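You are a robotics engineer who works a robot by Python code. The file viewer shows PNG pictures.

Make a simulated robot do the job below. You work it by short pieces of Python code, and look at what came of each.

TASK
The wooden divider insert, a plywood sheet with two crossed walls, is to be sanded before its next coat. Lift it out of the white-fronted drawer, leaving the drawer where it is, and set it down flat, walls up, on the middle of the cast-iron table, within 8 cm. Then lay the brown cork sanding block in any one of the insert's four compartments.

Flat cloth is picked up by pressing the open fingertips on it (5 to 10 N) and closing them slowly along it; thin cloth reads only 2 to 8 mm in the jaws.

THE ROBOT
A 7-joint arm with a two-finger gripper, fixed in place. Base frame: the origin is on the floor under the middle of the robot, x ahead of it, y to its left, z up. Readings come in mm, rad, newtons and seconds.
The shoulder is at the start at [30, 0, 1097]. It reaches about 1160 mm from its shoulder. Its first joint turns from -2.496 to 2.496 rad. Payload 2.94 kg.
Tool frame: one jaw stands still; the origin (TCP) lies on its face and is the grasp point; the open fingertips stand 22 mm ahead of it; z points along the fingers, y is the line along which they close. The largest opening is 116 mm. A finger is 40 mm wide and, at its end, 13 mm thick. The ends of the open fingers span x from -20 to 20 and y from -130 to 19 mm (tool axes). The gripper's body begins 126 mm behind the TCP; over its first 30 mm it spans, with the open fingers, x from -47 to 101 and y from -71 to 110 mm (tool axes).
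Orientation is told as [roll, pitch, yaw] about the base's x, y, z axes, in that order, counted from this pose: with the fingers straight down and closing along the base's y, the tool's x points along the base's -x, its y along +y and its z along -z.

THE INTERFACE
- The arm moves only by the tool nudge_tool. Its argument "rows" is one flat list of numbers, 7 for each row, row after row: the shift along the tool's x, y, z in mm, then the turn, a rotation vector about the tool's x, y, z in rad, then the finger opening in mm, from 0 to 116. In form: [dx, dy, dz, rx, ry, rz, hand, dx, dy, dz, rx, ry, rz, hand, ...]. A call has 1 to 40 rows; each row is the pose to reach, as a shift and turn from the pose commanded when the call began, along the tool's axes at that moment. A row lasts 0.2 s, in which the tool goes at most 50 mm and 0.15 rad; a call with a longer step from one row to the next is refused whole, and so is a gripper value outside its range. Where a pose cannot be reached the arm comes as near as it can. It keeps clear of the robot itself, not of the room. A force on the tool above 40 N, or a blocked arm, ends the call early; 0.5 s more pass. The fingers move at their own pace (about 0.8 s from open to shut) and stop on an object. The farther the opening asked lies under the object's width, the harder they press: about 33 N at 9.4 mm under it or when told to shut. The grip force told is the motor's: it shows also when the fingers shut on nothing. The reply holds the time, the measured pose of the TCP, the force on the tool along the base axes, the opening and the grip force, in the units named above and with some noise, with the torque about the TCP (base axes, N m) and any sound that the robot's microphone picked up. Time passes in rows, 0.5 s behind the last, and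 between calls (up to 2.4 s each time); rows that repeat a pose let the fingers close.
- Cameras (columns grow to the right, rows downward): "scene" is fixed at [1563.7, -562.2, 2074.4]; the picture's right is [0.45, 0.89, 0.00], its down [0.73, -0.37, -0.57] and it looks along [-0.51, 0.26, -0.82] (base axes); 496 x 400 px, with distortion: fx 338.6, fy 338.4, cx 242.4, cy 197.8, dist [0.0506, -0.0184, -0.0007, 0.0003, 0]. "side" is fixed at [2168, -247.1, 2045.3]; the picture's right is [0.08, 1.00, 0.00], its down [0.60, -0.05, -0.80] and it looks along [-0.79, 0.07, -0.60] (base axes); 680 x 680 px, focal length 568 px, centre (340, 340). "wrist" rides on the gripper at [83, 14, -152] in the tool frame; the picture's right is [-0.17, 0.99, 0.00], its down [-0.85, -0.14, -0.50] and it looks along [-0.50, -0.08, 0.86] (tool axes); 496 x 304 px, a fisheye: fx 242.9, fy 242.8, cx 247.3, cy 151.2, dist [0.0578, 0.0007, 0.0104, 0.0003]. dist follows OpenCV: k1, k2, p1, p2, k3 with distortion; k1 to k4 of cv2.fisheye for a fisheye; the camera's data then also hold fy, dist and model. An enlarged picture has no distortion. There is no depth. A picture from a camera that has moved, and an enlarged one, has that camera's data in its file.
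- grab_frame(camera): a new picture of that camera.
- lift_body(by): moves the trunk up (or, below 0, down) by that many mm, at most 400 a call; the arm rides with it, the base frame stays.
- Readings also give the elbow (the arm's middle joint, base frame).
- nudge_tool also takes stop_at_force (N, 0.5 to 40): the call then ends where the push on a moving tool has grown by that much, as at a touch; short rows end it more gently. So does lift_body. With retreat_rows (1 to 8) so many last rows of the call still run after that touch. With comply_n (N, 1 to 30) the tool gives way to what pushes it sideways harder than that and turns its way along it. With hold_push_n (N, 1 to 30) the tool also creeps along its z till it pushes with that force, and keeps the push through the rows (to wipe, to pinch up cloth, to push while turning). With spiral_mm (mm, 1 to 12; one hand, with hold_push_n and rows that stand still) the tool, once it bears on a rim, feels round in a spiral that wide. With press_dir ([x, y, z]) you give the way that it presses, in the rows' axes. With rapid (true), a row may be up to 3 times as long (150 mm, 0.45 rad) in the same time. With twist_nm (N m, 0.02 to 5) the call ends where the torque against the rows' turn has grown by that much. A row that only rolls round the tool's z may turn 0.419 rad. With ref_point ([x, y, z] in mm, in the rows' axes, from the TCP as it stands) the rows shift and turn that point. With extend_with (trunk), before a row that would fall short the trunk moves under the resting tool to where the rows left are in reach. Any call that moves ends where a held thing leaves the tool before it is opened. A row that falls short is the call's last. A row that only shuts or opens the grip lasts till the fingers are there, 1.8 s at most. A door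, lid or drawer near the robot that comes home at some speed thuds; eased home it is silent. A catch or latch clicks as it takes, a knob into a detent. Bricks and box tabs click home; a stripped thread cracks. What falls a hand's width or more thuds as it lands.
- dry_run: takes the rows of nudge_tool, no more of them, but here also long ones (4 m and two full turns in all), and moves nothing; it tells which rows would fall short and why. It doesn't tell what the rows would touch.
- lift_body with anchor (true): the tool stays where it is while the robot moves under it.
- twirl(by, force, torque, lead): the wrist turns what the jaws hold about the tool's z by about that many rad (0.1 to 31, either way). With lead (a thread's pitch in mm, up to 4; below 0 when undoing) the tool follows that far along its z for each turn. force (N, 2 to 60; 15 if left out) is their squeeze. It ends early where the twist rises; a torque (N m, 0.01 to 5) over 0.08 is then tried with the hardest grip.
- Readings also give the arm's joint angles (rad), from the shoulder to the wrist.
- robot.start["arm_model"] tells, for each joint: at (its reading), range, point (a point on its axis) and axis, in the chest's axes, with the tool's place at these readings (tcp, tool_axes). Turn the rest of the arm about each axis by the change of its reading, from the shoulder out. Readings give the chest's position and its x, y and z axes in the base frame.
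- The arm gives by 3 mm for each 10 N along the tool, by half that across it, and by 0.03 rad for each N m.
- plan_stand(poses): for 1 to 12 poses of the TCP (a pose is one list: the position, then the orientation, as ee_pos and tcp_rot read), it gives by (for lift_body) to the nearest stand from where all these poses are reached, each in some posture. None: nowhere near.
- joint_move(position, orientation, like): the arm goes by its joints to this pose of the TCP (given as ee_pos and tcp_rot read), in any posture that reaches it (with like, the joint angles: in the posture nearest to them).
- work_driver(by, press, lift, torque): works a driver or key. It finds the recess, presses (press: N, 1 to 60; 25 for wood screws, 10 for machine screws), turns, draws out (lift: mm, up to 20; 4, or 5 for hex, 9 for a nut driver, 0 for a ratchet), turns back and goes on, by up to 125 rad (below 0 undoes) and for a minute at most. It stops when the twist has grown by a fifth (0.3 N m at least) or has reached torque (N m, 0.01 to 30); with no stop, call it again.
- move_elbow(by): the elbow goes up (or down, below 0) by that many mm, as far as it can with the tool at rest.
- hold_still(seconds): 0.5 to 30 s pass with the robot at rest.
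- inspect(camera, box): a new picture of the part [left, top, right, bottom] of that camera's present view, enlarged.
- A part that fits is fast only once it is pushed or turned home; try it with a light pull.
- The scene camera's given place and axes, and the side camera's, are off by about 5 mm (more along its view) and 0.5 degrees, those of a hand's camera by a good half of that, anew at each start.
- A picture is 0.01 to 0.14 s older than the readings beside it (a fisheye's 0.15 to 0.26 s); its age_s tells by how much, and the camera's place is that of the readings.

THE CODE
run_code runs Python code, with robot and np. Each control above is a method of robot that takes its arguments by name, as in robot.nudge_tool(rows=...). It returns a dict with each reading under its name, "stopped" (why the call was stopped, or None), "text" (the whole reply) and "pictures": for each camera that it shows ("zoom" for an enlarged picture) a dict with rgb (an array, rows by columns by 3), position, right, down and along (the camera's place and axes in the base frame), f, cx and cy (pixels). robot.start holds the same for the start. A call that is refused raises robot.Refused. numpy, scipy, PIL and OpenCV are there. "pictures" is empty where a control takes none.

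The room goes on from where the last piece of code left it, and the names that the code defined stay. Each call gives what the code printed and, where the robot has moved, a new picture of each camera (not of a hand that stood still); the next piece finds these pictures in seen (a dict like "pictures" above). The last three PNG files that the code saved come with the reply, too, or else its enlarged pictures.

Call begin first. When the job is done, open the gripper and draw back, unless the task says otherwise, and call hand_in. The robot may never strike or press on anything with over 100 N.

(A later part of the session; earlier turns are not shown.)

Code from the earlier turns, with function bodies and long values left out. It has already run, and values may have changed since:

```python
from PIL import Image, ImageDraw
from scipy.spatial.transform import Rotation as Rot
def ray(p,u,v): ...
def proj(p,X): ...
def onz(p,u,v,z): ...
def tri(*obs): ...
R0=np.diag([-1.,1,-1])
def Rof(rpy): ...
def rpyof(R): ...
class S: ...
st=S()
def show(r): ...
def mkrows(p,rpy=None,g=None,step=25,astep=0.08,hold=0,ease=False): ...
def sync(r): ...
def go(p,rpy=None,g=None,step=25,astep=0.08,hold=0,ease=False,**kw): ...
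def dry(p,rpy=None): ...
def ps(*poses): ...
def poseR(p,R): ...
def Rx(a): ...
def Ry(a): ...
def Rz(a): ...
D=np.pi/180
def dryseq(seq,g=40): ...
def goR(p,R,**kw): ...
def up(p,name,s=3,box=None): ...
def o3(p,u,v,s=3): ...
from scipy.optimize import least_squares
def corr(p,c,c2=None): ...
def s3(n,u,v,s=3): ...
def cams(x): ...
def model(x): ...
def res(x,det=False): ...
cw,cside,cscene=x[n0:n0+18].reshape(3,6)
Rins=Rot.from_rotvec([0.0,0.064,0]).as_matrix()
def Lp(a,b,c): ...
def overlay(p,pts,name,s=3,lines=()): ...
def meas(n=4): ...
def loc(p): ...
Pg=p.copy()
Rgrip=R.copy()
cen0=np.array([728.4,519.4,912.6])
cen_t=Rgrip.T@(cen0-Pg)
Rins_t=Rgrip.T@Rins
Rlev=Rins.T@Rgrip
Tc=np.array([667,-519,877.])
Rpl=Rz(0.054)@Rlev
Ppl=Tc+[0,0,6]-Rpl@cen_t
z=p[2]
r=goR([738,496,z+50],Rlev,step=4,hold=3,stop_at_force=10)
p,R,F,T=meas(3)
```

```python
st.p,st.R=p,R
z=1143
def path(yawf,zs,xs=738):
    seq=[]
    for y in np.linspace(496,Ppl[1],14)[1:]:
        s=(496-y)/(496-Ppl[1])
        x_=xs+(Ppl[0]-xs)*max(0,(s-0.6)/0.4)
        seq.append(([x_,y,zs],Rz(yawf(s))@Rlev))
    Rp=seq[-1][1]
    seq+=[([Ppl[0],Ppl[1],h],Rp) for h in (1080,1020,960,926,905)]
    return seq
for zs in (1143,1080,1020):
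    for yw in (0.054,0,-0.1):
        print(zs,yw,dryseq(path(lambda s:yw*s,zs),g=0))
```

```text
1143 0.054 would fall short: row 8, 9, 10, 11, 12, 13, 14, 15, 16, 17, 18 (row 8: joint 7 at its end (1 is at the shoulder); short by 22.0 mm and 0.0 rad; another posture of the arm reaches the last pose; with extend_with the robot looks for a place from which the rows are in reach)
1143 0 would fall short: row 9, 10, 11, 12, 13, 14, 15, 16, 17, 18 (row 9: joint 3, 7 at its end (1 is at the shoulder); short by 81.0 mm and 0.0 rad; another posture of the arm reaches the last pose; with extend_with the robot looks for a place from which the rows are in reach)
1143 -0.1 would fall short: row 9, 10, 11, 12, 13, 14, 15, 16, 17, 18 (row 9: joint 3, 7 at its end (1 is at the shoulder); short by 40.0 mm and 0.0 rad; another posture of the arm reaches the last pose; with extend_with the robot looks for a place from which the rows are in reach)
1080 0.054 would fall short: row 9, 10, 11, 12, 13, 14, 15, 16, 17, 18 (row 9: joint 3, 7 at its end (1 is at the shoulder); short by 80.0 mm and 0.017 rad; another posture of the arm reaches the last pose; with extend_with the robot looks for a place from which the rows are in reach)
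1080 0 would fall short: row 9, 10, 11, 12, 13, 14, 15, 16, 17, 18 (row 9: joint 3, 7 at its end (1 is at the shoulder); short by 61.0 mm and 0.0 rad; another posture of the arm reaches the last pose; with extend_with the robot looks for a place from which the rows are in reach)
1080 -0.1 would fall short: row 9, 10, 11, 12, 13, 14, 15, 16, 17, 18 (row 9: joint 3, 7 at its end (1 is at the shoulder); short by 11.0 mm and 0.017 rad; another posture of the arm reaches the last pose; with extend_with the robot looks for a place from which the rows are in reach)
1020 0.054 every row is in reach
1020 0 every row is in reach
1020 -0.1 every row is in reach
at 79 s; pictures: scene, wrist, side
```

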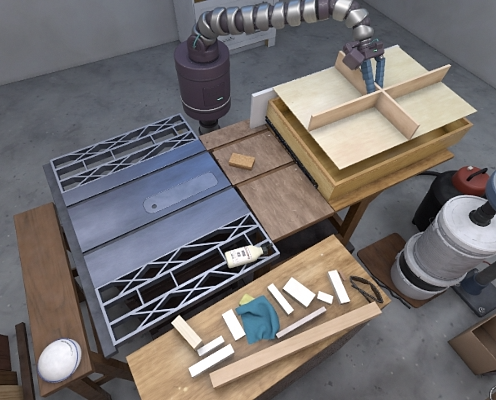

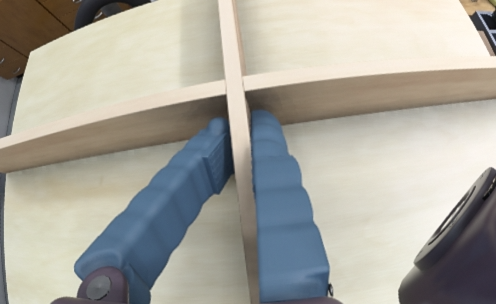

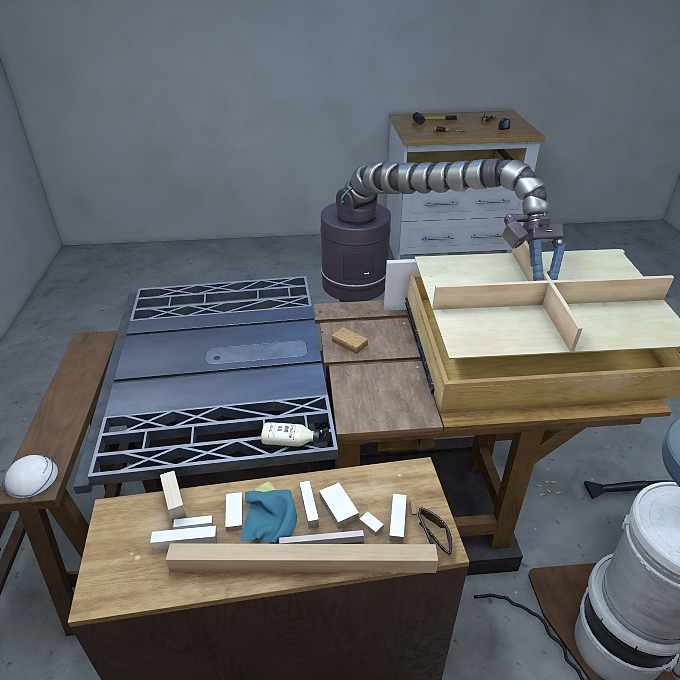

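```python
print(dryseq([([738,496,h],Rlev) for h in (1100,1050,1000,960)],g=0))
r=robot.lift_body(by=170,anchor=True); print(r['text'])
p,R,F,T=meas(3); st.p,st.R=p,R
for zs in (1150,):
    for yw in (0.054,0,-0.1):
        print(zs,yw,dryseq(path(lambda s:yw*s,zs),g=0))
```

```text
every row is in reach
time: 83.2
ee_pos: [737.1, 493.8, 1141.8]
tcp_rot: [0.006, 0.711, -3.139]
contact_force: [3.0, 1.1, -19.9]
wrist_torque: [-0.72, -0.02, 0.12]
finger_gap: 11.5
grip_force: 32.8
joint angles: [-0.668, 0.438, -0.089, 0.016, -0.492, 0.431, -2.269]
elbow: [365.9, 337.6, 1368.3]
out of reach, approached as far as the arm can: row 1
trunk travel left (down, up): [-258.0, 232.0]
chest position: [3.3, 2.5, 1163.9]
chest axes: [[1.0, -0.0001, -0.0031], [0.0001, 1.0, -0.0026], [0.0031, 0.0026, 1.0]]
meas [ 738.033  496.133 1137.633] [-0.008  0.743 -3.117] F [  0.517   0.497 -17.98 ] T [-0.243  0.153  0.513] gap 11.9 33.1
1150 0.054 would fall short: row 9, 10, 11, 12, 13, 14, 15, 16, 17, 18 (row 9: joint 3, 7 at its end (1 is at the shoulder); short by 83.0 mm and 0.017 rad; another posture of the arm reaches the last pose; with extend_with the robot looks for a place from which the rows are in reach)
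1150 0 would fall short: row 9, 10, 11, 12, 13, 14, 15, 16, 17, 18 (row 9: joint 3, 7 at its end (1 is at the shoulder); short by 62.0 mm and 0.017 rad; another posture of the arm reaches the last pose; with extend_with the robot looks for a place from which the rows are in reach)
1150 -0.1 would fall short: row 9, 10, 11, 12, 13, 14, 15, 16, 17, 18 (row 9: joint 3, 7 at its end (1 is at the shoulder); short by 21.0 mm and 0.0 rad; another posture of the arm reaches the last pose; with extend_with the robot looks for a place from which the rows are in reach)
at 85 s; pictures: scene, wrist, side
```

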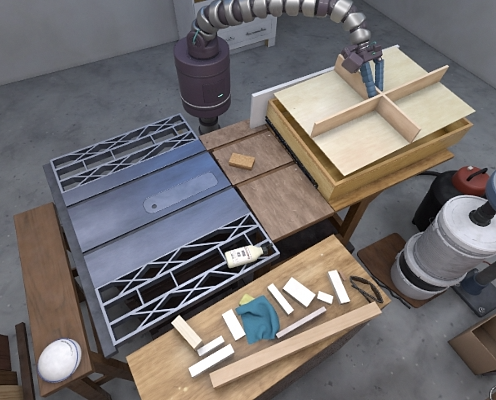

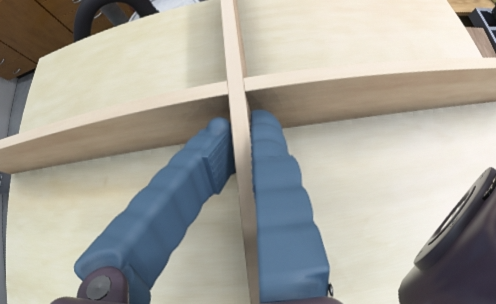

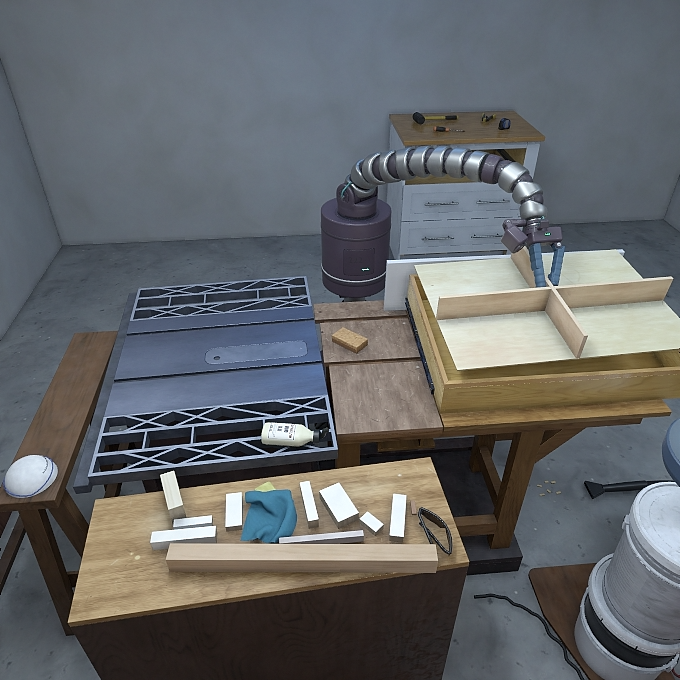

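```python
for i in range(8):
    r=robot.hold_still(seconds=0.5); print(r['time'],r['ee_pos'],r['tcp_rot'],r['contact_force'],r['wrist_torque'],r['finger_gap'],r['joint angles'],r['chest position'][2])
wK=robot.grab_frame(camera='wrist')['pictures']['wrist']; up(wK,'wK.png')
za=robot.inspect(camera='side',box=[380,200,680,450])['pictures']['zoom'];Image.fromarray(za['rgb']).save('a.png')
zb=robot.inspect(camera='scene',box=[240,20,490,220])['pictures']['zoom'];Image.fromarray(zb['rgb']).save('b.png')
```

```text
85.3 [735.8, 492.1, 1142.1] [0.01, 0.716, -3.123] [-1.9, -4.3, -12.5] [-0.57, 0.66, -0.31] 11.8 [-0.663, 0.422, -0.091, 0.042, -0.492, 0.408, -2.253] 1164.4
85.8 [738.2, 494.6, 1141.6] [-0.003, 0.729, -3.135] [3.5, 2.5, -17.8] [-0.52, -0.23, -0.31] 11.8 [-0.663, 0.422, -0.091, 0.042, -0.501, 0.403, -2.236] 1164.4
86.3 [739.2, 497.8, 1139.0] [-0.01, 0.751, -3.123] [1.2, 2.0, -21.5] [-0.57, -0.46, 0.14] 11.8 [-0.66, 0.412, -0.094, 0.068, -0.515, 0.375, -2.204] 1163.9
86.8 [739.1, 496.7, 1136.4] [-0.01, 0.751, -3.118] [-2.7, -5.0, -20.9] [1.28, -0.63, 1.96] 11.8 [-0.658, 0.407, -0.094, 0.077, -0.515, 0.367, -2.199] 1163.9
87.3 [738.8, 496.2, 1138.0] [-0.001, 0.737, -3.113] [2.7, 2.2, -22.3] [-0.09, -0.32, 0.78] 11.8 [-0.66, 0.414, -0.093, 0.061, -0.503, 0.384, -2.229] 1163.8
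87.8 [739.6, 499.3, 1136.3] [-0.009, 0.754, -3.114] [1.3, 1.3, -19.7] [-0.09, -0.28, 0.65] 11.1 [-0.658, 0.408, -0.094, 0.075, -0.518, 0.367, -2.201] 1163.8
88.3 [737.8, 496.0, 1138.9] [-0.007, 0.743, -3.108] [-3.5, -1.2, -14.1] [-0.56, 0.74, -0.29] 11.6 [-0.658, 0.407, -0.093, 0.073, -0.503, 0.372, -2.22] 1163.9
88.9 [736.9, 493.0, 1141.7] [0.008, 0.72, -3.119] [-4.6, -8.0, -12.7] [-0.79, 0.57, -0.03] 11.6 [-0.661, 0.419, -0.091, 0.049, -0.494, 0.401, -2.246] 1164.5
at 89 s; pictures: scene, wrist, side, wK.png, a.png, b.png
```

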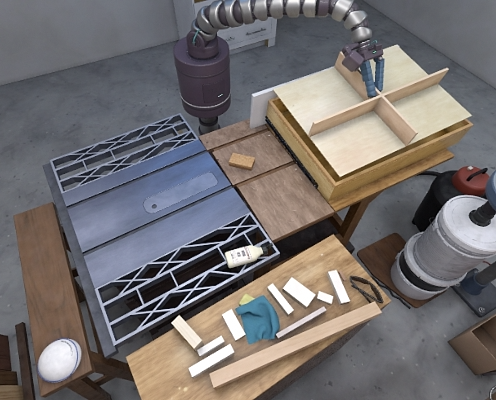

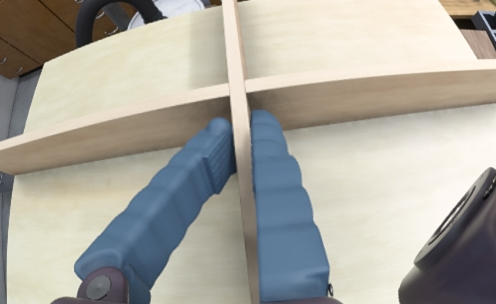

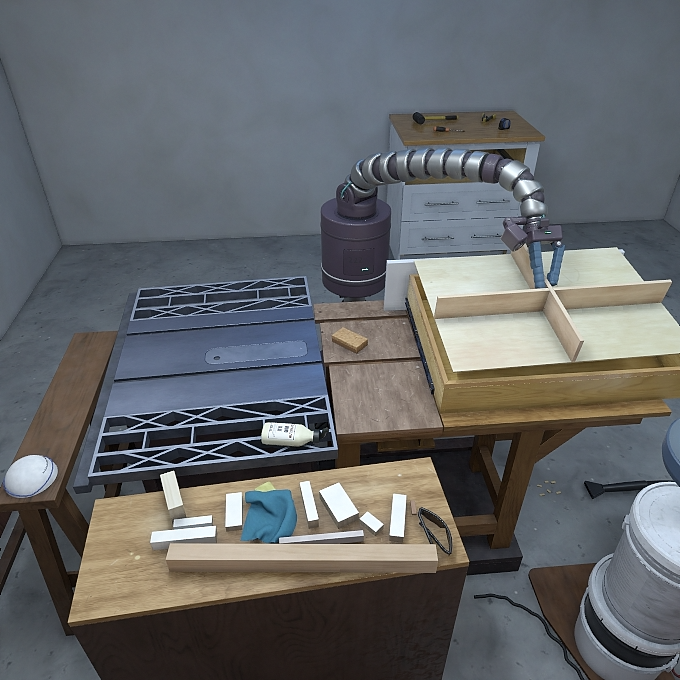

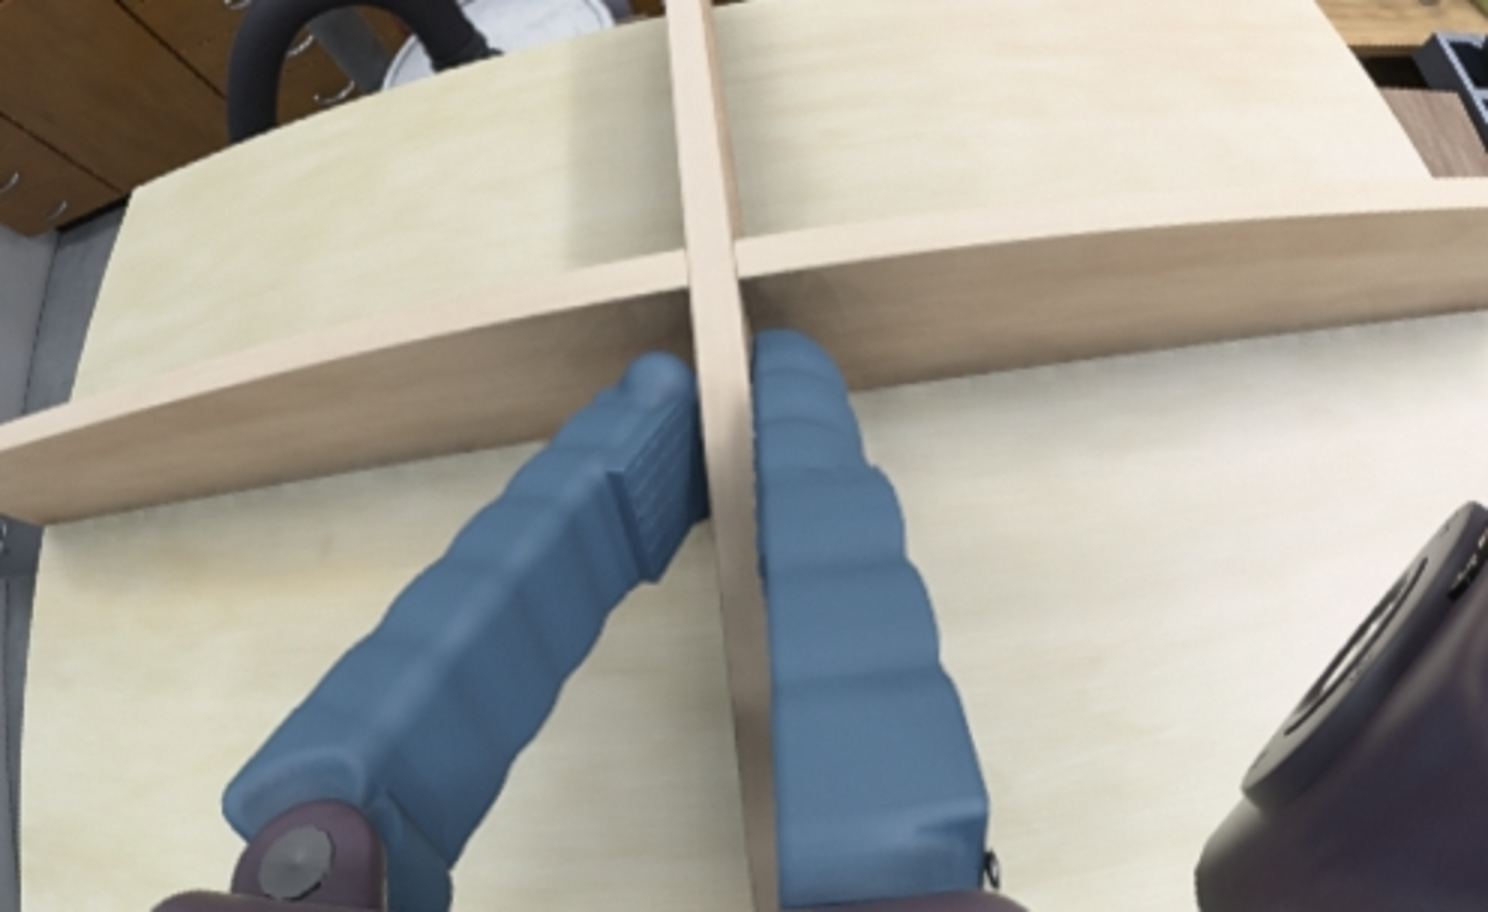

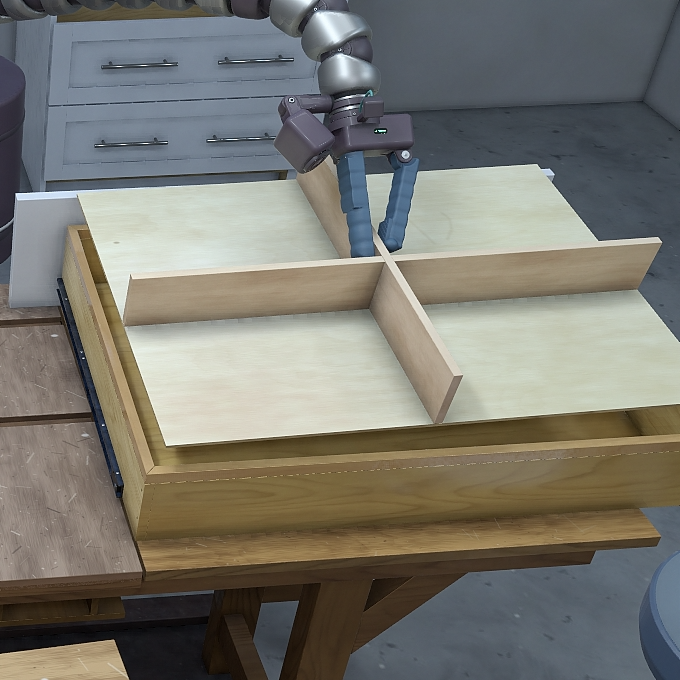

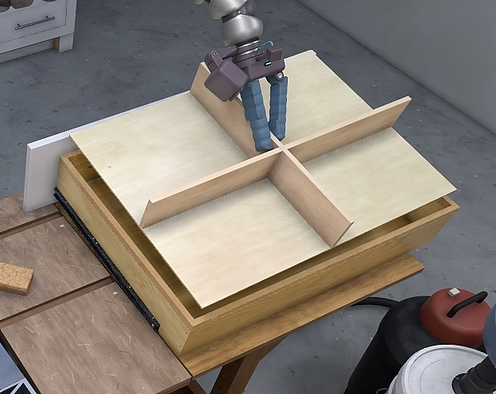

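```python
hx,hy,ox,oy,hw=255.9,360.9,36.8,-17.0,78.5
IP={'cross':(ox,oy,hw),'+y':(ox,hy,hw),'-y':(ox,-hy,hw),'+x':(hx,oy,hw),'-x':(-hx,oy,hw),'f++':(hx,hy,0),'f+-':(hx,-hy,0),'f-+':(-hx,hy,0),'f--':(-hx,-hy,0),'fy+':(ox-6,hy,0),'fy-':(ox-6,-hy,0)}
def fit_ins(obs,c0):
    def f(q):
        R=Rot.from_rotvec(q[3:]).as_matrix()
        return np.concatenate([proj(p,q[:3]+R@np.array(IP[k]))[0]-[u,v] for k,(p,u,v) in obs])
    s=least_squares(f,np.r_[c0,0,0,0],x_scale=[1,1,1,.003,.003,.003]); print('fit',s.x,'rms',np.sqrt(np.mean(s.fun**2)).round(2)); return s.x
A=corr(za,cside);B=corr(zb,cscene);W=corr(wK,cw)
q=fit_ins([('f--',(A,77,195)),('f-+',(A,536,165)),('f+-',(A,167,445)),('-y',(A,131,276)),('+y',(A,660,240)),('+x',(A,459,376)),('cross',(A,387,258)),
('f--',(B,69,134)),('f-+',(B,312,51)),('f++',(B,457,189)),('f+-',(B,203,307)),('+y',(B,409,98)),('-y',(B,150,200)),('+x',(B,352,222)),('cross',(B,283,148)),('-x',(B,198,63))],[738,517,1080])
Rq=Rot.from_rotvec(q[3:]).as_matrix()
print('TCP in insert frame',Rq.T@(np.array(r['ee_pos'])-q[:3]))
print('tool rel',Rot.from_matrix(Rq.T@Rof(r['tcp_rot'])@Rlev.T).as_rotvec())
for k in ('f++','f+-','f-+','f--'): print(k,q[:3]+Rq@IP[k])
```

```text
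fit [ 735.917  516.428 1069.389    0.002    0.125    0.029] rms 1.68
TCP in insert frame [ -8.701 -23.199  71.867]
tool rel [-0.008 -0.119 -0.012]
f++ [ 979.384  884.559 1038.775]
f+- [1000.055  163.059 1036.3  ]
f-+ [ 471.779  869.798 1102.477]
f-- [ 492.449  148.298 1100.002]
at 89 s; pictures: none, as the robot has not moved
```

```python
p0=st.p.copy();R0_=st.R.copy()
rows=[]
n=10
for i in range(1,n+1):
    s1=(1-np.cos(np.pi*min(1,i/6)))/2; s2=(1-np.cos(np.pi*max(0,(i-2)/8)))/2
    d=np.array([35*s1,-75*s1,-58*s2]); Rr=Ry(-0.05*s1)@R0_
    rows+=[*(R0_.T@d),*Rot.from_matrix(R0_.T@Rr).as_rotvec(),0]
rows=[float(v) for v in rows]
t=robot.dry_run(rows=rows)['text']; print(t)
r=robot.nudge_tool(rows=rows+rows[-7:]*2); print(r['text'])
sync(r)
```

```text
every row is in reach
time: 91.3
ee_pos: [772.4, 420.2, 1084.8]
tcp_rot: [-0.003, 0.797, -3.128]
contact_force: [1.4, 0.2, -6.1]
mean force: [0.81, 0.1, -7.24]
wrist_torque: [-0.06, -0.4, 0.21]
finger_gap: 11.6
grip_force: 33.1
joint angles: [-0.548, 0.372, -0.106, 0.187, -0.639, 0.25, -2.028]
elbow: [383.3, 288.5, 1383.1]
joints allow a turn about the tool's z of: [5.585, -0.873]
trunk travel left (down, up): [-258.0, 232.0]
chest position: [2.9, 1.8, 1162.7]
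chest axes: [[1.0, 0.0, -0.0026], [0.0, 1.0, -0.0021], [0.0026, 0.0021, 1.0]]
at 91 s; pictures: scene, wrist, side
```

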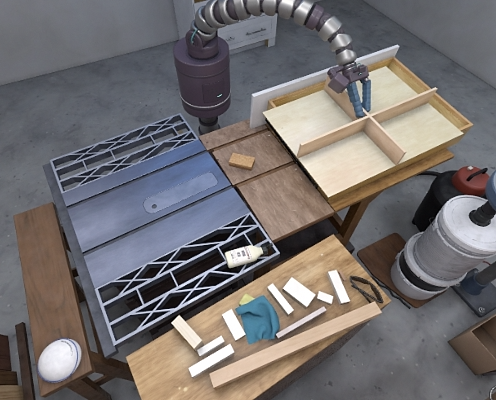

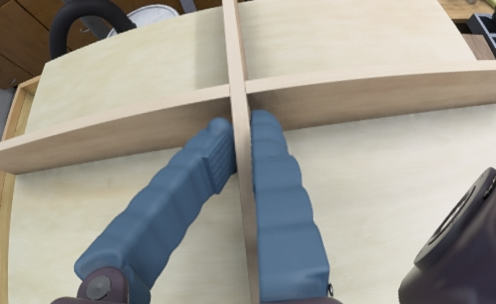

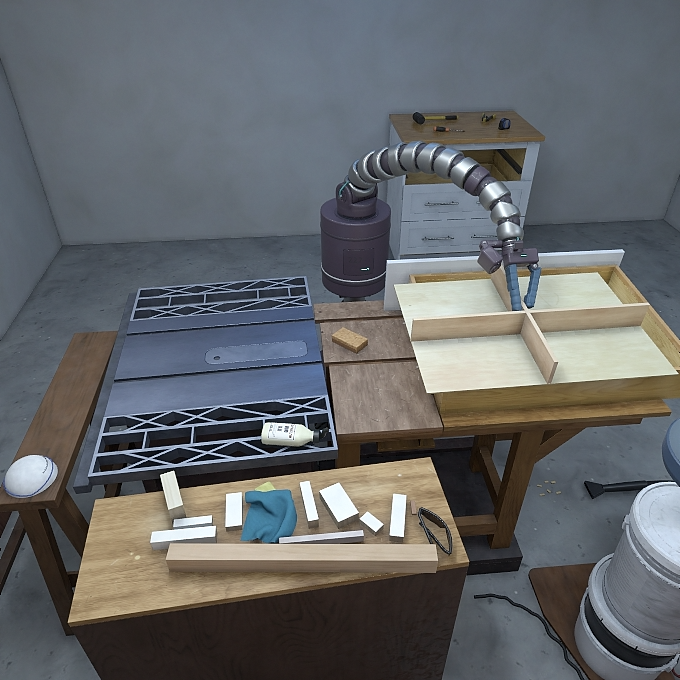

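```python
r=go(st.p+[0,0,-2.5],None,step=1,hold=3)
for i in range(4):
    r=robot.hold_still(seconds=0.5); print(r['time'],r['ee_pos'],r['tcp_rot'],r['contact_force'],r['wrist_torque'],r['finger_gap'],r['joint angles'],r['chest position'][2])
wL=robot.grab_frame(camera='wrist')['pictures']['wrist']; up(wL,'wL.png')
za=robot.inspect(camera='side',box=[380,200,680,450])['pictures']['zoom'];Image.fromarray(za['rgb']).save('a.png')
zb=robot.inspect(camera='scene',box=[240,20,490,220])['pictures']['zoom'];Image.fromarray(zb['rgb']).save('b.png')
```

```text
{'time': 92.6, 'ee_pos': [772.1, 419.9, 1084.8], 'tcp_rot': [-0.005, 0.794, -3.126], 'contact_force': [-2.4, -2.3, 3.0], 'wrist_torque': [-0.57, 0.19, -0.02], 'finger_gap': 11.6, 'grip_force': 32.9, 'stopped': None}
   > mean force: [1.93, 1.27, 1.26]
   > joints allow a turn about the tool's z of: [5.585, -0.873]
93.1 [771.9, 419.8, 1084.8] [-0.007, 0.794, -3.126] [2.0, 3.0, 2.0] [-0.63, -0.06, -0.33] 11.6 [-0.55, 0.372, -0.105, 0.187, -0.634, 0.248, -2.035] 1162.7
93.6 [771.3, 420.2, 1084.4] [-0.007, 0.794, -3.126] [4.3, 4.3, -0.4] [-0.41, -0.26, -0.35] 11.6 [-0.55, 0.372, -0.103, 0.187, -0.632, 0.248, -2.037] 1165.2
94.1 [771.2, 419.9, 1084.4] [-0.007, 0.794, -3.126] [3.1, 2.7, -0.8] [-0.55, 0.05, 0.02] 11.6 [-0.55, 0.372, -0.103, 0.187, -0.632, 0.248, -2.039] 1165.2
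94.7 [771.2, 420.0, 1084.3] [-0.007, 0.794, -3.126] [5.2, 2.8, -0.6] [-0.48, 0.13, -0.21] 11.6 [-0.55, 0.372, -0.103, 0.188, -0.632, 0.246, -2.037] 1165.2
at 95 s; pictures: scene, wrist, side, wL.png, a.png, b.png
```

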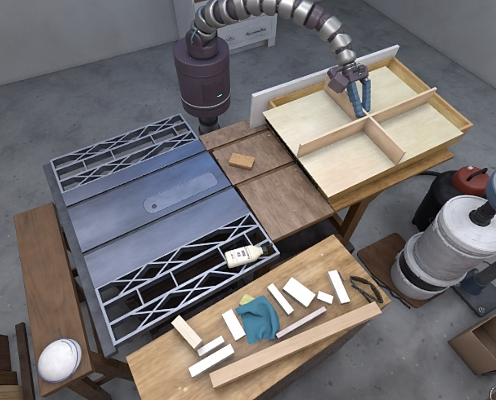

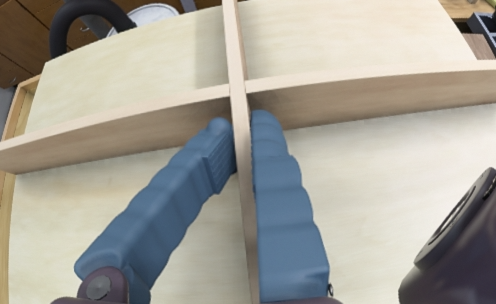

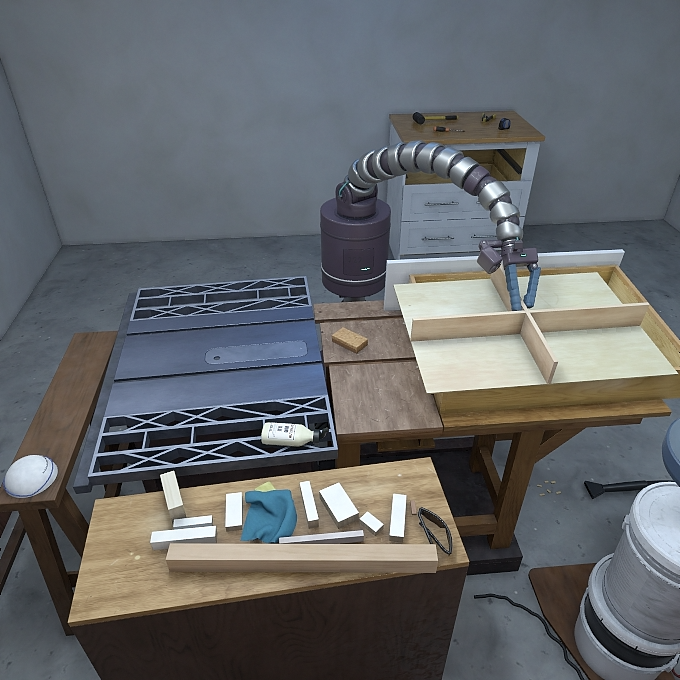

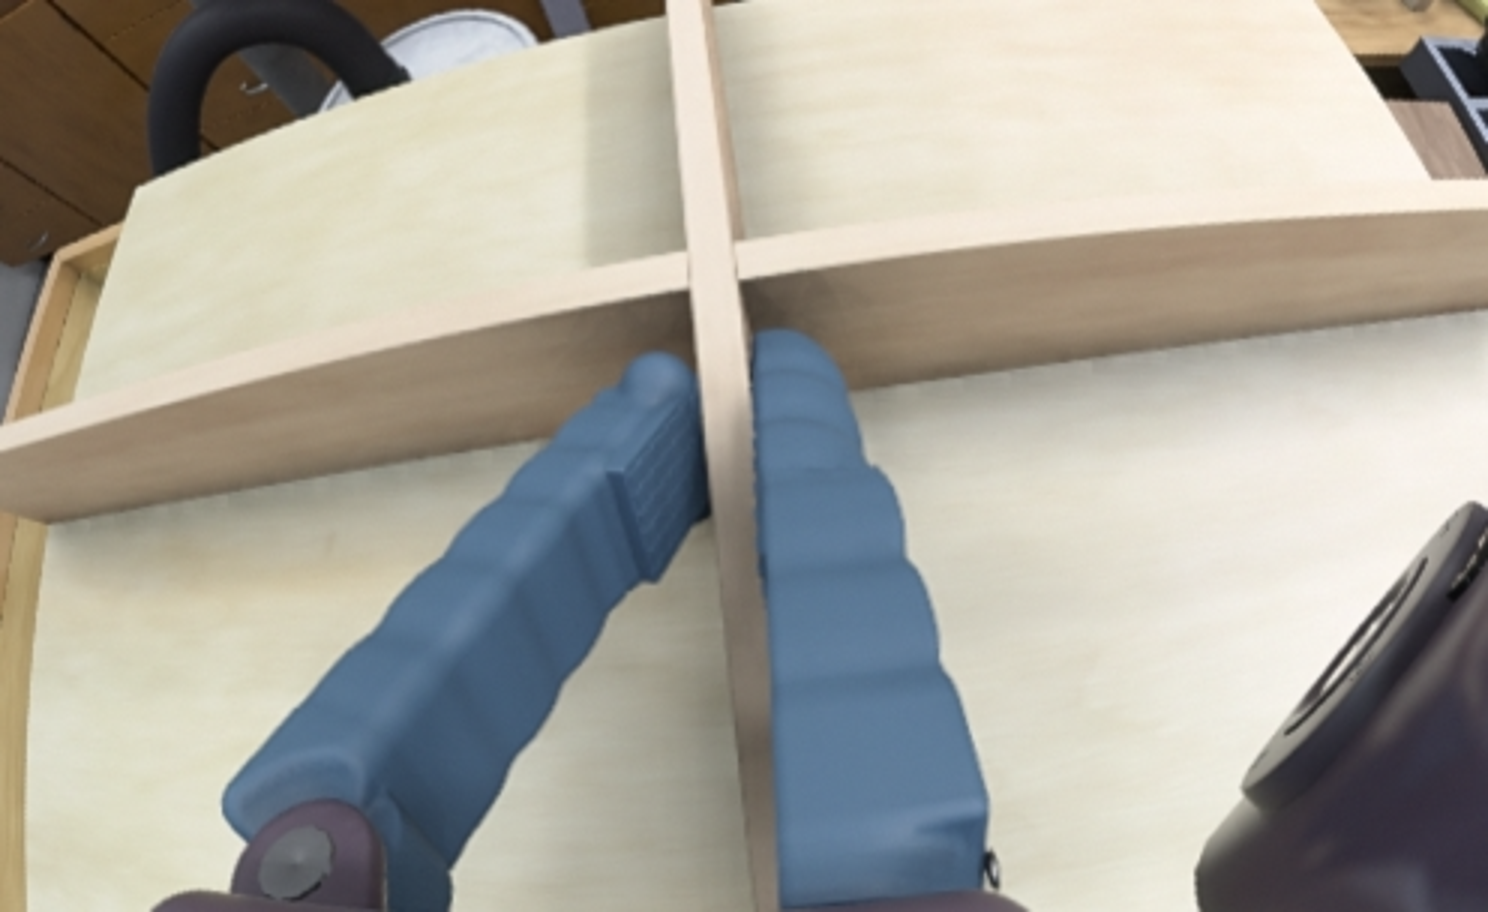

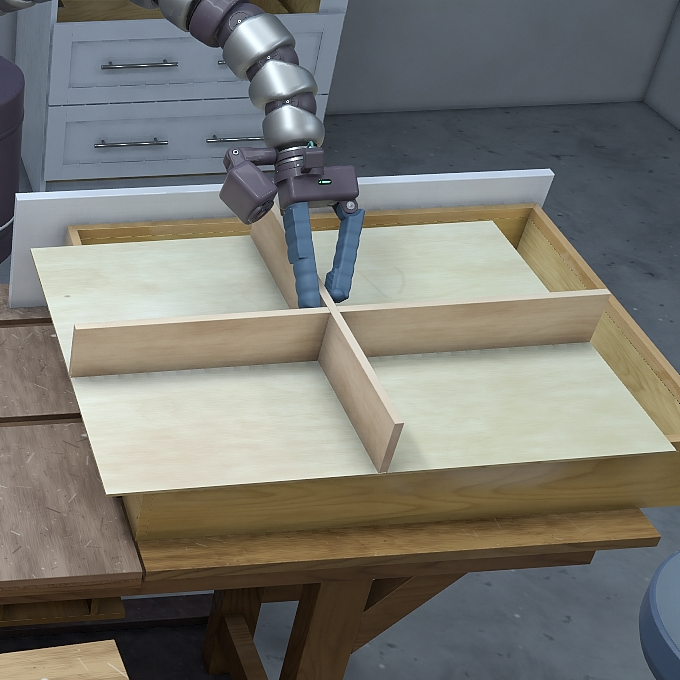

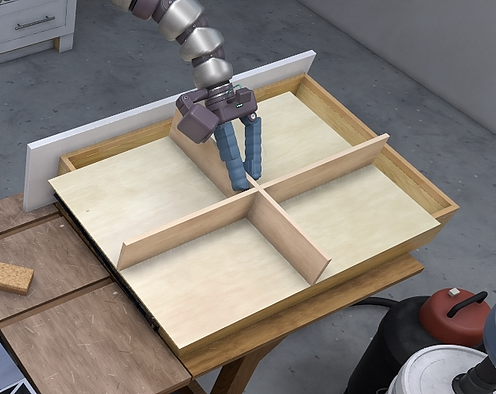

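```python
A=corr(za,cside);B=corr(zb,cscene);W=corr(wL,cw)
q=fit_ins([('f--',(A,31,248)),('f-+',(A,492,221)),('f+-',(A,107,494)),('f++',(A,674,450)),('-y',(A,75,326)),('+y',(A,609,292)),('+x',(A,400,421)),('cross',(A,332,309)),
('f--',(B,49,180)),('f-+',(B,290,91)),('f++',(B,441,223)),('f+-',(B,180,348)),('+y',(B,387,135)),('-y',(B,124,243)),('+x',(B,329,260)),('cross',(B,258,187)),('f++',o3(W,137,188)),('cross',o3(W,713,265)),('fy+',o3(W,48,522))],[770,440,1010])
Rq=Rot.from_rotvec(q[3:]).as_matrix(); cq=q[:3].copy()
print('TCP in insert frame',Rq.T@(np.array(r['ee_pos'])-cq))
for k in ('f++','f+-','f-+','f--'): print(k,cq+Rq@IP[k])
print('COM',cq+Rq@[9.5,0,11])
# arm model
def fk(j,ch,prm):
    h0,L2,L3,L4,L5,L6,L7=prm
    p=np.array([ch[0]+27.5,ch[1]-1.1,ch[2]-84.]);R=Rz(-j[0]);p=p+R@[0,0,h0]
    for i in range(3): R=R@Ry(j[1]);p=p+R@[0,0,L2]
    for i in range(2): R=R@Rx(j[2]);p=p+R@[0,0,L3]
    for i in range(4): R=R@Ry(j[3]);p=p+R@[0,0,L4]
    R=R@Rz(j[4]);p=p+R@[0,0,L5]
    for i in range(3): R=R@Ry(j[5]);p=p+R@[0,0,L6 if i<2 else L7]
    R=R@Rz(j[6])
    return p,R
data=[([-0.784,0.106,0.068,0.346,-0.131,0.48,0.757],[2.6,1.2,1180.7],[389.8,301.8,1231.9],[-0.003,0,-0.001]),
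([-0.747,0.33,0.019,0.026,-0.024,0.682,0.703],[1.8,1.4,1180.8],[512.6,418.3,1243.0],[-0.003,0.002,-0.001]),
([-0.346,0.229,-0.37,0.215,-0.019,0.339,-2.142],[1.7,1.3,1185.6],[619.8,440.1,1223.0],[-0.006,0.697,3.142]),
([-0.346,0.487,-0.304,0.009,-0.497,0.415,-2.11],[2.4,1.4,1179.5],[726.4,491.2,1050.2],[-0.004,0.667,-3.14]),
([-0.314,0.51,-0.332,0.049,-0.585,0.36,-1.967],[2.1,1.7,1177.4],[716.5,486.3,961.8],[0,0.659,-3.141]),
([-0.654,0.454,-0.101,-0.026,-0.504,0.464,-2.309],[2.7,3.3,1142.5],[739.6,494.8,1143.3],[0.009,0.73,3.14]),
([-0.55,0.372,-0.103,0.188,-0.632,0.246,-2.037],[2.9,1.8,1165.2],[771.2,420.0,1084.3],[-0.007,0.794,-3.126])]
def fe(prm): 
    return np.concatenate([np.r_[fk(j,c,prm)[0]-p,300*Rot.from_matrix(fk(j,c,prm)[1]@Rof(o).T).as_rotvec()] for j,c,p,o in data])
s=least_squares(lambda z:np.r_[fe(z),0.3*(z-[87,68,68,68,66,66,263])],[87,68,68,68,66,66,263]);prm=s.x;print(prm);print(fe(prm).reshape(-1,6).round(1))
```

```text
fit [ 777.761  441.16  1015.628    0.001    0.061    0.02 ] rms 1.06
TCP in insert frame [-11.184 -20.905  68.151]
f++ [1026.006  807.057 1000.55 ]
f+- [1040.248   85.399  999.27 ]
f-+ [ 515.273  796.922 1031.986]
f-- [ 529.515   75.263 1030.707]
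COM [ 787.917  441.342 1026.024]
[ 82.666  68.722  69.206  67.617  62.97   68.132 264.776]
[[-0.9 -0.6 -0.5  0.3  0.3  0.8]
 [-0.4 -0.  -0.   1.  -1.   0.7]
 [-0.9 -2.1 -1.7 -0.7  0.7 -1.1]
 [ 0.5  1.   2.4  0.3 -0.6 -0.1]
 [-0.7  1.7 -0.3  0.2 -0.4  0.9]
 [-0.4  0.6 -0.4  0.2  0.6  0.1]
 [ 1.2  0.7  0.9  0.5  0.3  0.8]]
at 95 s; pictures: none, as the robot has not moved
```

```python
lim=np.array(robot.start['arm_model']['range'])
def jac(j,ch):
    p,R=fk(j,ch,prm);J=np.zeros((6,7))
    for i in range(7):
        k=np.array(j,float);k[i]+=1e-5;p2,R2=fk(k,ch,prm)
        J[:3,i]=(p2-p)/1e-5/1000;J[3:,i]=Rot.from_matrix(R2@R.T).as_rotvec()/1e-5
    return J
def sens(j,ch):
    Ji=np.linalg.pinv(jac(j,ch)); return np.linalg.norm(Ji[:,3:],2).round(1),np.linalg.norm(Ji[:,:3],2).round(1)
for nm,j in (('start',data[0][0]),('pick',data[4][0]),('h125',[-0.511,0.497,-0.185,-0.052,-0.466,0.473,-2.278]),('lev',data[5][0]),('osc',[-0.66,0.414,-0.093,0.06,-0.503,0.384,-2.22]),('now',data[6][0])): print(nm,sens(j,[0,0,0]))
def ik(p,R,cz,j0,it=60):
    j=np.array(j0,float);ch=[2.5,1.5,cz]
    for _ in range(it):
        pp,RR=fk(j,ch,prm);e=np.r_[(p-pp)/1000,Rot.from_matrix(R@RR.T).as_rotvec()*0.3]
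        if np.linalg.norm(e)<2e-4: break
        J=jac(j,ch);J[3:]*=0.3
        fr=np.ones(7)
        for _ in range(3):
            Jf=J*fr;dj=Jf.T@np.linalg.solve(Jf@Jf.T+1e-4*np.eye(6),e)
            bad=((j<=lim[:,0])&(dj<0))|((j>=lim[:,1])&(dj>0))
            if not bad.any(): break
            fr[bad]=0
        j=np.clip(j+dj*min(1,0.1/np.abs(dj).max()),lim[:,0],lim[:,1])
    return j,np.linalg.norm(e)*1000
for tilt in (42,46):
  for cz in (1165,1280,1390):
    j=np.array(data[6][0]);print('tilt',tilt,'chest',cz)
    Rl=Ry(-tilt*D)@Rz(np.pi)@R0
    for P in ([780,424,1055],[770,400,1140],[740,200,1140],[720,0,1140],[700,-200,1140],[680,-400,1140],[668,-540,1100],[668,-540,925]):
        j,e=ik(np.array(P,float),Rl,cz,j);print('  ',P,j.round(2),round(e,1),sens(j,[0,0,0]))
```

```text
start (np.float64(1.1), np.float64(2.5))
pick (np.float64(2.6), np.float64(7.5))
h125 (np.float64(5.9), np.float64(19.8))
lev (np.float64(5.4), np.float64(17.6))
osc (np.float64(2.6), np.float64(7.3))
now (np.float64(3.3), np.float64(5.8))
tilt 42 chest 1165
   [780, 424, 1055] [-0.58  0.41 -0.07  0.14 -0.57  0.28 -2.14] 0.0 (np.float64(3.0), np.float64(6.0))
   [770, 400, 1140] [-0.58  0.35 -0.06  0.16 -0.5   0.3  -2.24] 0.0 (np.float64(2.6), np.float64(5.0))
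   [740, 200, 1140] [-0.37  0.21 -0.02  0.37 -0.65  0.13 -2.21] 0.0 (np.float64(3.1), np.float64(4.7))
   [720, 0, 1140] [-0.09  0.16  0.12  0.45 -0.85  0.06 -2.46] 0.0 (np.float64(4.0), np.float64(6.2))
   [700, -200, 1140] [-0.2   0.11  0.63  0.36 -1.32  0.19 -3.  ] 7.9 (np.float64(5.5), np.float64(11.6))
   [680, -400, 1140] [ 0.06  0.14  0.63  0.36 -1.46  0.12 -3.  ] 84.8 (np.float64(9.1), np.float64(18.5))
   [668, -540, 1100] [ 1.16  0.41 -0.17  0.09 -2.42 -0.36 -1.03] 0.0 (np.float64(3.1), np.float64(8.6))
   [668, -540, 925] [ 1.22  0.5  -0.21  0.1  -2.38 -0.27 -1.21] 0.0 (np.float64(3.1), np.float64(8.8))
tilt 42 chest 1280
   [780, 424, 1055] [-0.52  0.47 -0.12  0.14 -0.71  0.24 -1.94] 0.1 (np.float64(3.8), np.float64(7.6))
   [770, 400, 1140] [-0.52  0.39 -0.1   0.2  -0.63  0.23 -2.01] 0.0 (np.float64(3.4), np.float64(5.9))
   [740, 200, 1140] [-0.2   0.27 -0.22  0.39 -0.82  0.04 -1.75] 0.0 (np.float64(4.7), np.float64(7.0))
   [720, 0, 1140] [ 0.22  0.21 -0.35  0.47 -0.85 -0.11 -1.79] 0.1 (np.float64(5.0), np.float64(7.8))
   [700, -200, 1140] [ 0.63  0.23 -0.29  0.44 -1.16 -0.17 -1.9 ] 0.0 (np.float64(5.9), np.float64(9.6))
   [680, -400, 1140] [ 1.04  0.31 -0.26  0.3  -1.81 -0.22 -1.54] 0.0 (np.float64(5.0), np.float64(9.7))
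   [668, -540, 1100] [ 1.14  0.45 -0.16  0.13 -2.36 -0.29 -1.22] 0.0 (np.float64(3.4), np.float64(8.6))
   [668, -540, 925] [ 1.11  0.59 -0.13  0.05 -2.42 -0.26 -1.3 ] 0.0 (np.float64(3.1), np.float64(10.1))
tilt 42 chest 1390
   [780, 424, 1055] [-0.47  0.56 -0.14  0.09 -0.84  0.23 -1.85] 0.1 (np.float64(4.3), np.float64(11.1))
   [770, 400, 1140] [-0.47  0.46 -0.15  0.19 -0.81  0.2  -1.79] 0.0 (np.float64(4.4), np.float64(8.0))
   [740, 200, 1140] [ 0.1   0.33 -0.5   0.35 -1.08  0.03 -1.15] 0.0 (np.float64(5.1), np.float64(8.4))
   [720, 0, 1140] [ 0.46  0.27 -0.63  0.42 -0.42 -0.14 -1.82] 0.0 (np.float64(3.9), np.float64(5.5))
   [700, -200, 1140] [ 0.87  0.29 -0.55  0.4  -0.71 -0.2  -2.02] 0.0 (np.float64(4.3), np.float64(6.8))
   [680, -400, 1140] [ 1.06  0.39 -0.27  0.3  -1.61 -0.17 -1.81] 0.0 (np.float64(6.2), np.float64(12.0))
   [668, -540, 1100] [ 1.01  0.52 -0.06  0.12 -2.32 -0.26 -1.39] 0.0 (np.float64(3.7), np.float64(9.2))
   [668, -540, 925] [ 0.94  0.65 -0.02  0.04 -2.23 -0.23 -1.53] 30.8 (np.float64(4.3), np.float64(14.9))
tilt 46 chest 1165
   [780, 424, 1055] [-0.53  0.4  -0.12  0.17 -0.68  0.25 -1.97] 0.0 (np.float64(3.3), np.float64(6.3))
   [770, 400, 1140] [-0.55  0.34 -0.09  0.19 -0.59  0.27 -2.1 ] 0.0 (np.float64(2.9), np.float64(5.2))
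   [740, 200, 1140] [-0.31  0.21 -0.1   0.4  -0.74  0.09 -1.99] 0.0 (np.float64(3.6), np.float64(5.4))
   [720, 0, 1140] [ 0.02  0.16 -0.02  0.47 -0.94 -0.01 -2.17] 0.0 (np.float64(5.1), np.float64(8.0))
   [700, -200, 1140] [-0.11  0.12  0.61  0.38 -1.31  0.15 -3.  ] 0.3 (np.float64(6.6), np.float64(13.3))
   [680, -400, 1140] [ 0.33  0.19  0.43  0.42 -1.19  0.03 -3.  ] 88.2 (np.float64(17.8), np.float64(31.8))
   [668, -540, 1100] [ 1.17  0.4  -0.16  0.13 -2.28 -0.33 -1.18] 0.1 (np.float64(3.4), np.float64(8.5))
   [668, -540, 925] [ 1.22  0.49 -0.2   0.13 -2.2  -0.25 -1.4 ] 0.1 (np.float64(3.5), np.float64(9.5))
tilt 46 chest 1280
   [780, 424, 1055] [-0.46  0.47 -0.17  0.16 -0.86  0.22 -1.74] 0.1 (np.float64(4.1), np.float64(8.0))
   [770, 400, 1140] [-0.49  0.38 -0.15  0.22 -0.77  0.21 -1.82] 0.0 (np.float64(3.8), np.float64(6.5))
   [740, 200, 1140] [-0.06  0.25 -0.4   0.4  -0.9   0.01 -1.4 ] 0.0 (np.float64(5.0), np.float64(7.7))
   [720, 0, 1140] [ 0.38  0.18 -0.63  0.46 -0.65 -0.18 -1.51] 0.1 (np.float64(4.1), np.float64(6.5))
   [700, -200, 1140] [ 0.86  0.19 -0.6   0.43 -0.79 -0.26 -1.76] 0.0 (np.float64(3.8), np.float64(6.6))
   [680, -400, 1140] [ 1.26  0.3  -0.43  0.29 -1.48 -0.23 -1.65] 0.1 (np.float64(4.9), np.float64(10.4))
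   [668, -540, 1100] [ 1.21  0.45 -0.2   0.14 -2.2  -0.27 -1.35] 0.0 (np.float64(3.7), np.float64(9.4))
   [668, -540, 925] [ 1.17  0.59 -0.16  0.07 -2.29 -0.24 -1.43] 0.0 (np.float64(3.1), np.float64(10.1))
tilt 46 chest 1390
   [780, 424, 1055] [-0.41  0.56 -0.2   0.11 -1.03  0.23 -1.64] 0.0 (np.float64(4.4), np.float64(11.0))
   [770, 400, 1140] [-0.39  0.46 -0.21  0.2  -0.98  0.2  -1.57] 0.1 (np.float64(4.3), np.float64(8.0))
   [740, 200, 1140] [ 0.23  0.32 -0.63  0.33 -1.24  0.04 -0.83] 0.1 (np.float64(4.5), np.float64(8.3))
   [720, 0, 1140] [-0.44  0.27  0.63  0.43 -2.86  0.16 -1.2 ] 9.9 (np.float64(3.6), np.float64(5.3))
   [700, -200, 1140] [-0.11  0.28  0.63  0.38 -2.86  0.01 -1.45] 18.9 (np.float64(3.7), np.float64(6.9))
   [680, -400, 1140] [-0.05  0.41  0.62  0.19 -2.45 -0.24 -1.71] 0.1 (np.float64(3.0), np.float64(6.7))
   [668, -540, 1100] [ 0.34  0.61  0.41  0.   -2.12 -0.38 -1.44] 0.1 (np.float64(2.9), np.float64(9.3))
   [668, -540, 925] [ 0.97  0.65 -0.03  0.06 -2.08 -0.22 -1.7 ] 29.4 (np.float64(4.5), np.float64(15.2))
at 95 s; pictures: none, as the robot has not moved
```

```python
sync(robot.hold_still(seconds=0.5))
r=go(st.p+[0.5,0.4,0],None,hold=2)
r=go(st.p,None,g=17,hold=3)
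r=go(st.p+[-2,-5,0],None,g=30,step=2,hold=3)
wM=robot.grab_frame(camera='wrist')['pictures']['wrist']
za2=robot.inspect(camera='side',box=[380,200,680,450])['pictures']['zoom'];Image.fromarray(za2['rgb']).save('a.png')
```

```text
{'time': 95.8, 'ee_pos': [771.1, 420.1, 1084.3], 'tcp_rot': [-0.007, 0.794, -3.126], 'contact_force': [3.6, 2.1, 1.6], 'wrist_torque': [-0.55, -0.33, -0.39], 'finger_gap': 11.6, 'grip_force': 32.9, 'stopped': None}
   > mean force: [0.74, -0.87, 3.56]
   > joints allow a turn about the tool's z of: [5.585, -0.873]
{'time': 98.2, 'ee_pos': [769.0, 420.3, 1085.5], 'tcp_rot': [-0.005, 0.8, -3.122], 'contact_force': [-0.4, -0.6, 0.6], 'wrist_torque': [-0.06, -0.01, -0.04], 'finger_gap': 16.5, 'grip_force': 0.1, 'stopped': None}
   > mean force: [0.35, -0.95, -1.97]
   > joints allow a turn about the tool's z of: [5.585, -0.873]
{'time': 99.5, 'ee_pos': [770.0, 415.5, 1080.1], 'tcp_rot': [0.004, 0.79, -3.124], 'contact_force': [0.1, 0.1, 0.0], 'wrist_torque': [-0.02, 0.02, 0.0], 'finger_gap': 29.3, 'grip_force': 0.0, 'stopped': None}
   > mean force: [0.08, 0.28, -0.2]
   > joints allow a turn about the tool's z of: [5.061, -0.873]
at 100 s; pictures: scene, wrist, side, a.png
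```

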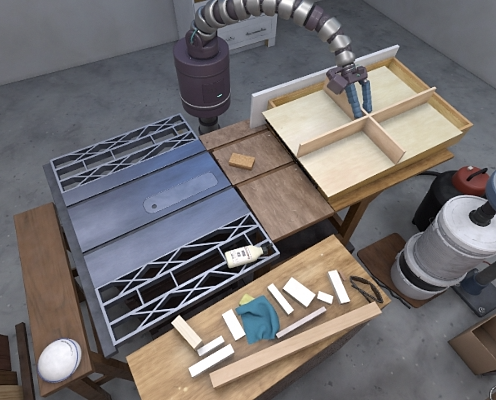

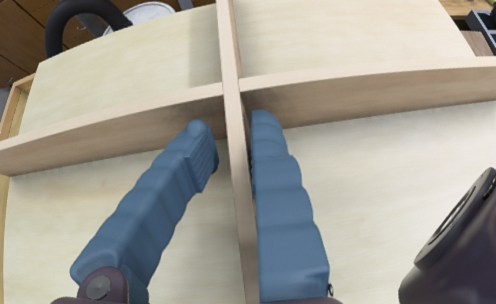

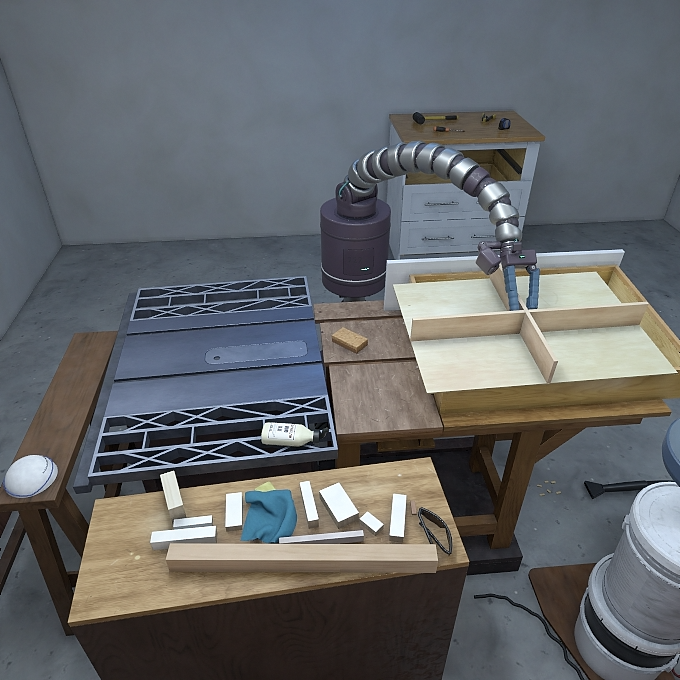

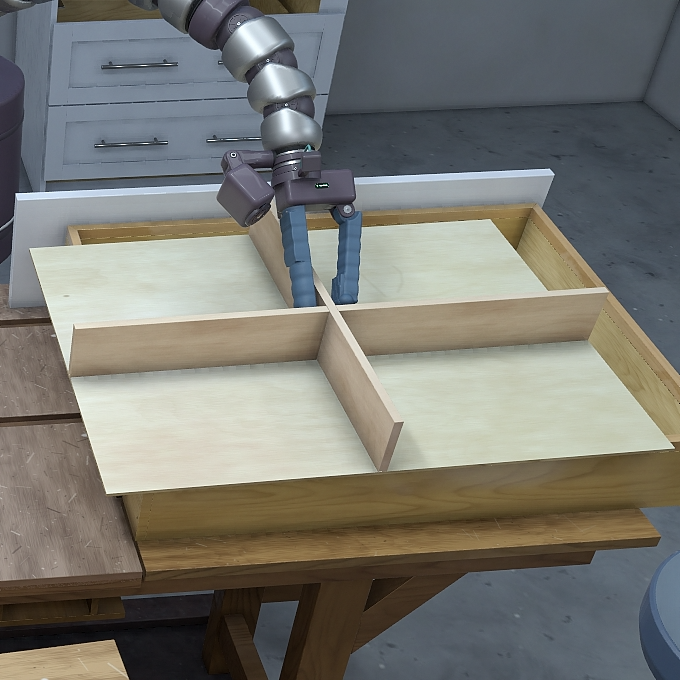

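```python
p,R,_,_=meas(2); st.p,st.R=p,R
r=go(p+[-25,0,75],None,step=10,hold=2,stop_at_force=5)
r=robot.lift_body(by=110); print(r['text'])
p,R,_,_=meas(2); st.p,st.R=p,R
def carry(tilt,zc,yawf=0.054,x0=775,y0=422):
    Rl=Ry(-tilt*D)@Rz(np.pi)@R0; seq=[]
    for y in np.linspace(y0,-540,15):
        s=(y0-y)/(y0+540)
        seq.append(([x0+(668-x0)*max(0,(s-0.5)/0.5),y,zc],Rz(0.02+(yawf-0.02)*s)@Rl))
    seq+=[([668,-540,h],seq[-1][1]) for h in (1080,1020,960,920,900)]
    return seq
for tilt in (42,45):
    for zc in (1120,1150):
        Rk=Rz(0.02)@Ry(-(tilt*D-0.061))@Rz(np.pi)@R0
        print(tilt,zc,dryseq([([760,420,1150],Rk),([778,422,1052],Rk)]+carry(tilt,zc),g=0))
```

```text
meas [ 769.9   415.55 1080.1 ] [ 0.004  0.79  -3.124] F [-0.065  0.15   0.045] T [-0.01   0.     0.005] gap 29.3 0.1
{'time': 104.2, 'ee_pos': [745.3, 415.9, 1154.3], 'tcp_rot': [0.004, 0.79, -3.124], 'contact_force': [0.0, -0.1, 0.2], 'wrist_torque': [-0.03, 0.02, -0.01], 'finger_gap': 29.3, 'grip_force': 0.1, 'stopped': None}
   > mean force: [-0.63, -0.33, -0.05]
   > joints allow a turn about the tool's z of: [5.061, -0.873]
time: 106.1
ee_pos: [745.5, 416.2, 1263.2]
tcp_rot: [0.004, 0.79, -3.124]
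contact_force: [-0.5, 0.8, -0.6]
wrist_torque: [0.04, -0.01, 0.0]
finger_gap: 29.3
grip_force: 0.1
joint angles: [-0.593, 0.323, -0.087, 0.202, -0.576, 0.274, -2.105]
elbow: [356.0, 278.8, 1548.0]
trunk travel left (down, up): [-368.0, 122.0]
chest position: [1.4, 1.5, 1274.1]
chest axes: [[1.0, 0.0, -0.0019], [0.0, 1.0, -0.0017], [0.0019, 0.0017, 1.0]]
meas [ 745.5   416.15 1263.5 ] [ 0.004  0.79  -3.124] F [-0.175  0.065  0.295] T [-0.005 -0.015  0.01 ] gap 29.3 0.0
42 1120 every row is in reach
42 1150 would fall short: row 11, 12, 13, 14, 15, 16, 17, 18, 19, 20, 21, 22 (row 11: joint 7 at its end (1 is at the shoulder); short by 27.0 mm and 0.0 rad; the last pose is in reach with the trunk moved by -50.0 mm; with extend_with the robot looks for a place from which the rows are in reach)
45 1120 every row is in reach
45 1150 every row is in reach
at 107 s; pictures: scene, wrist, side
```

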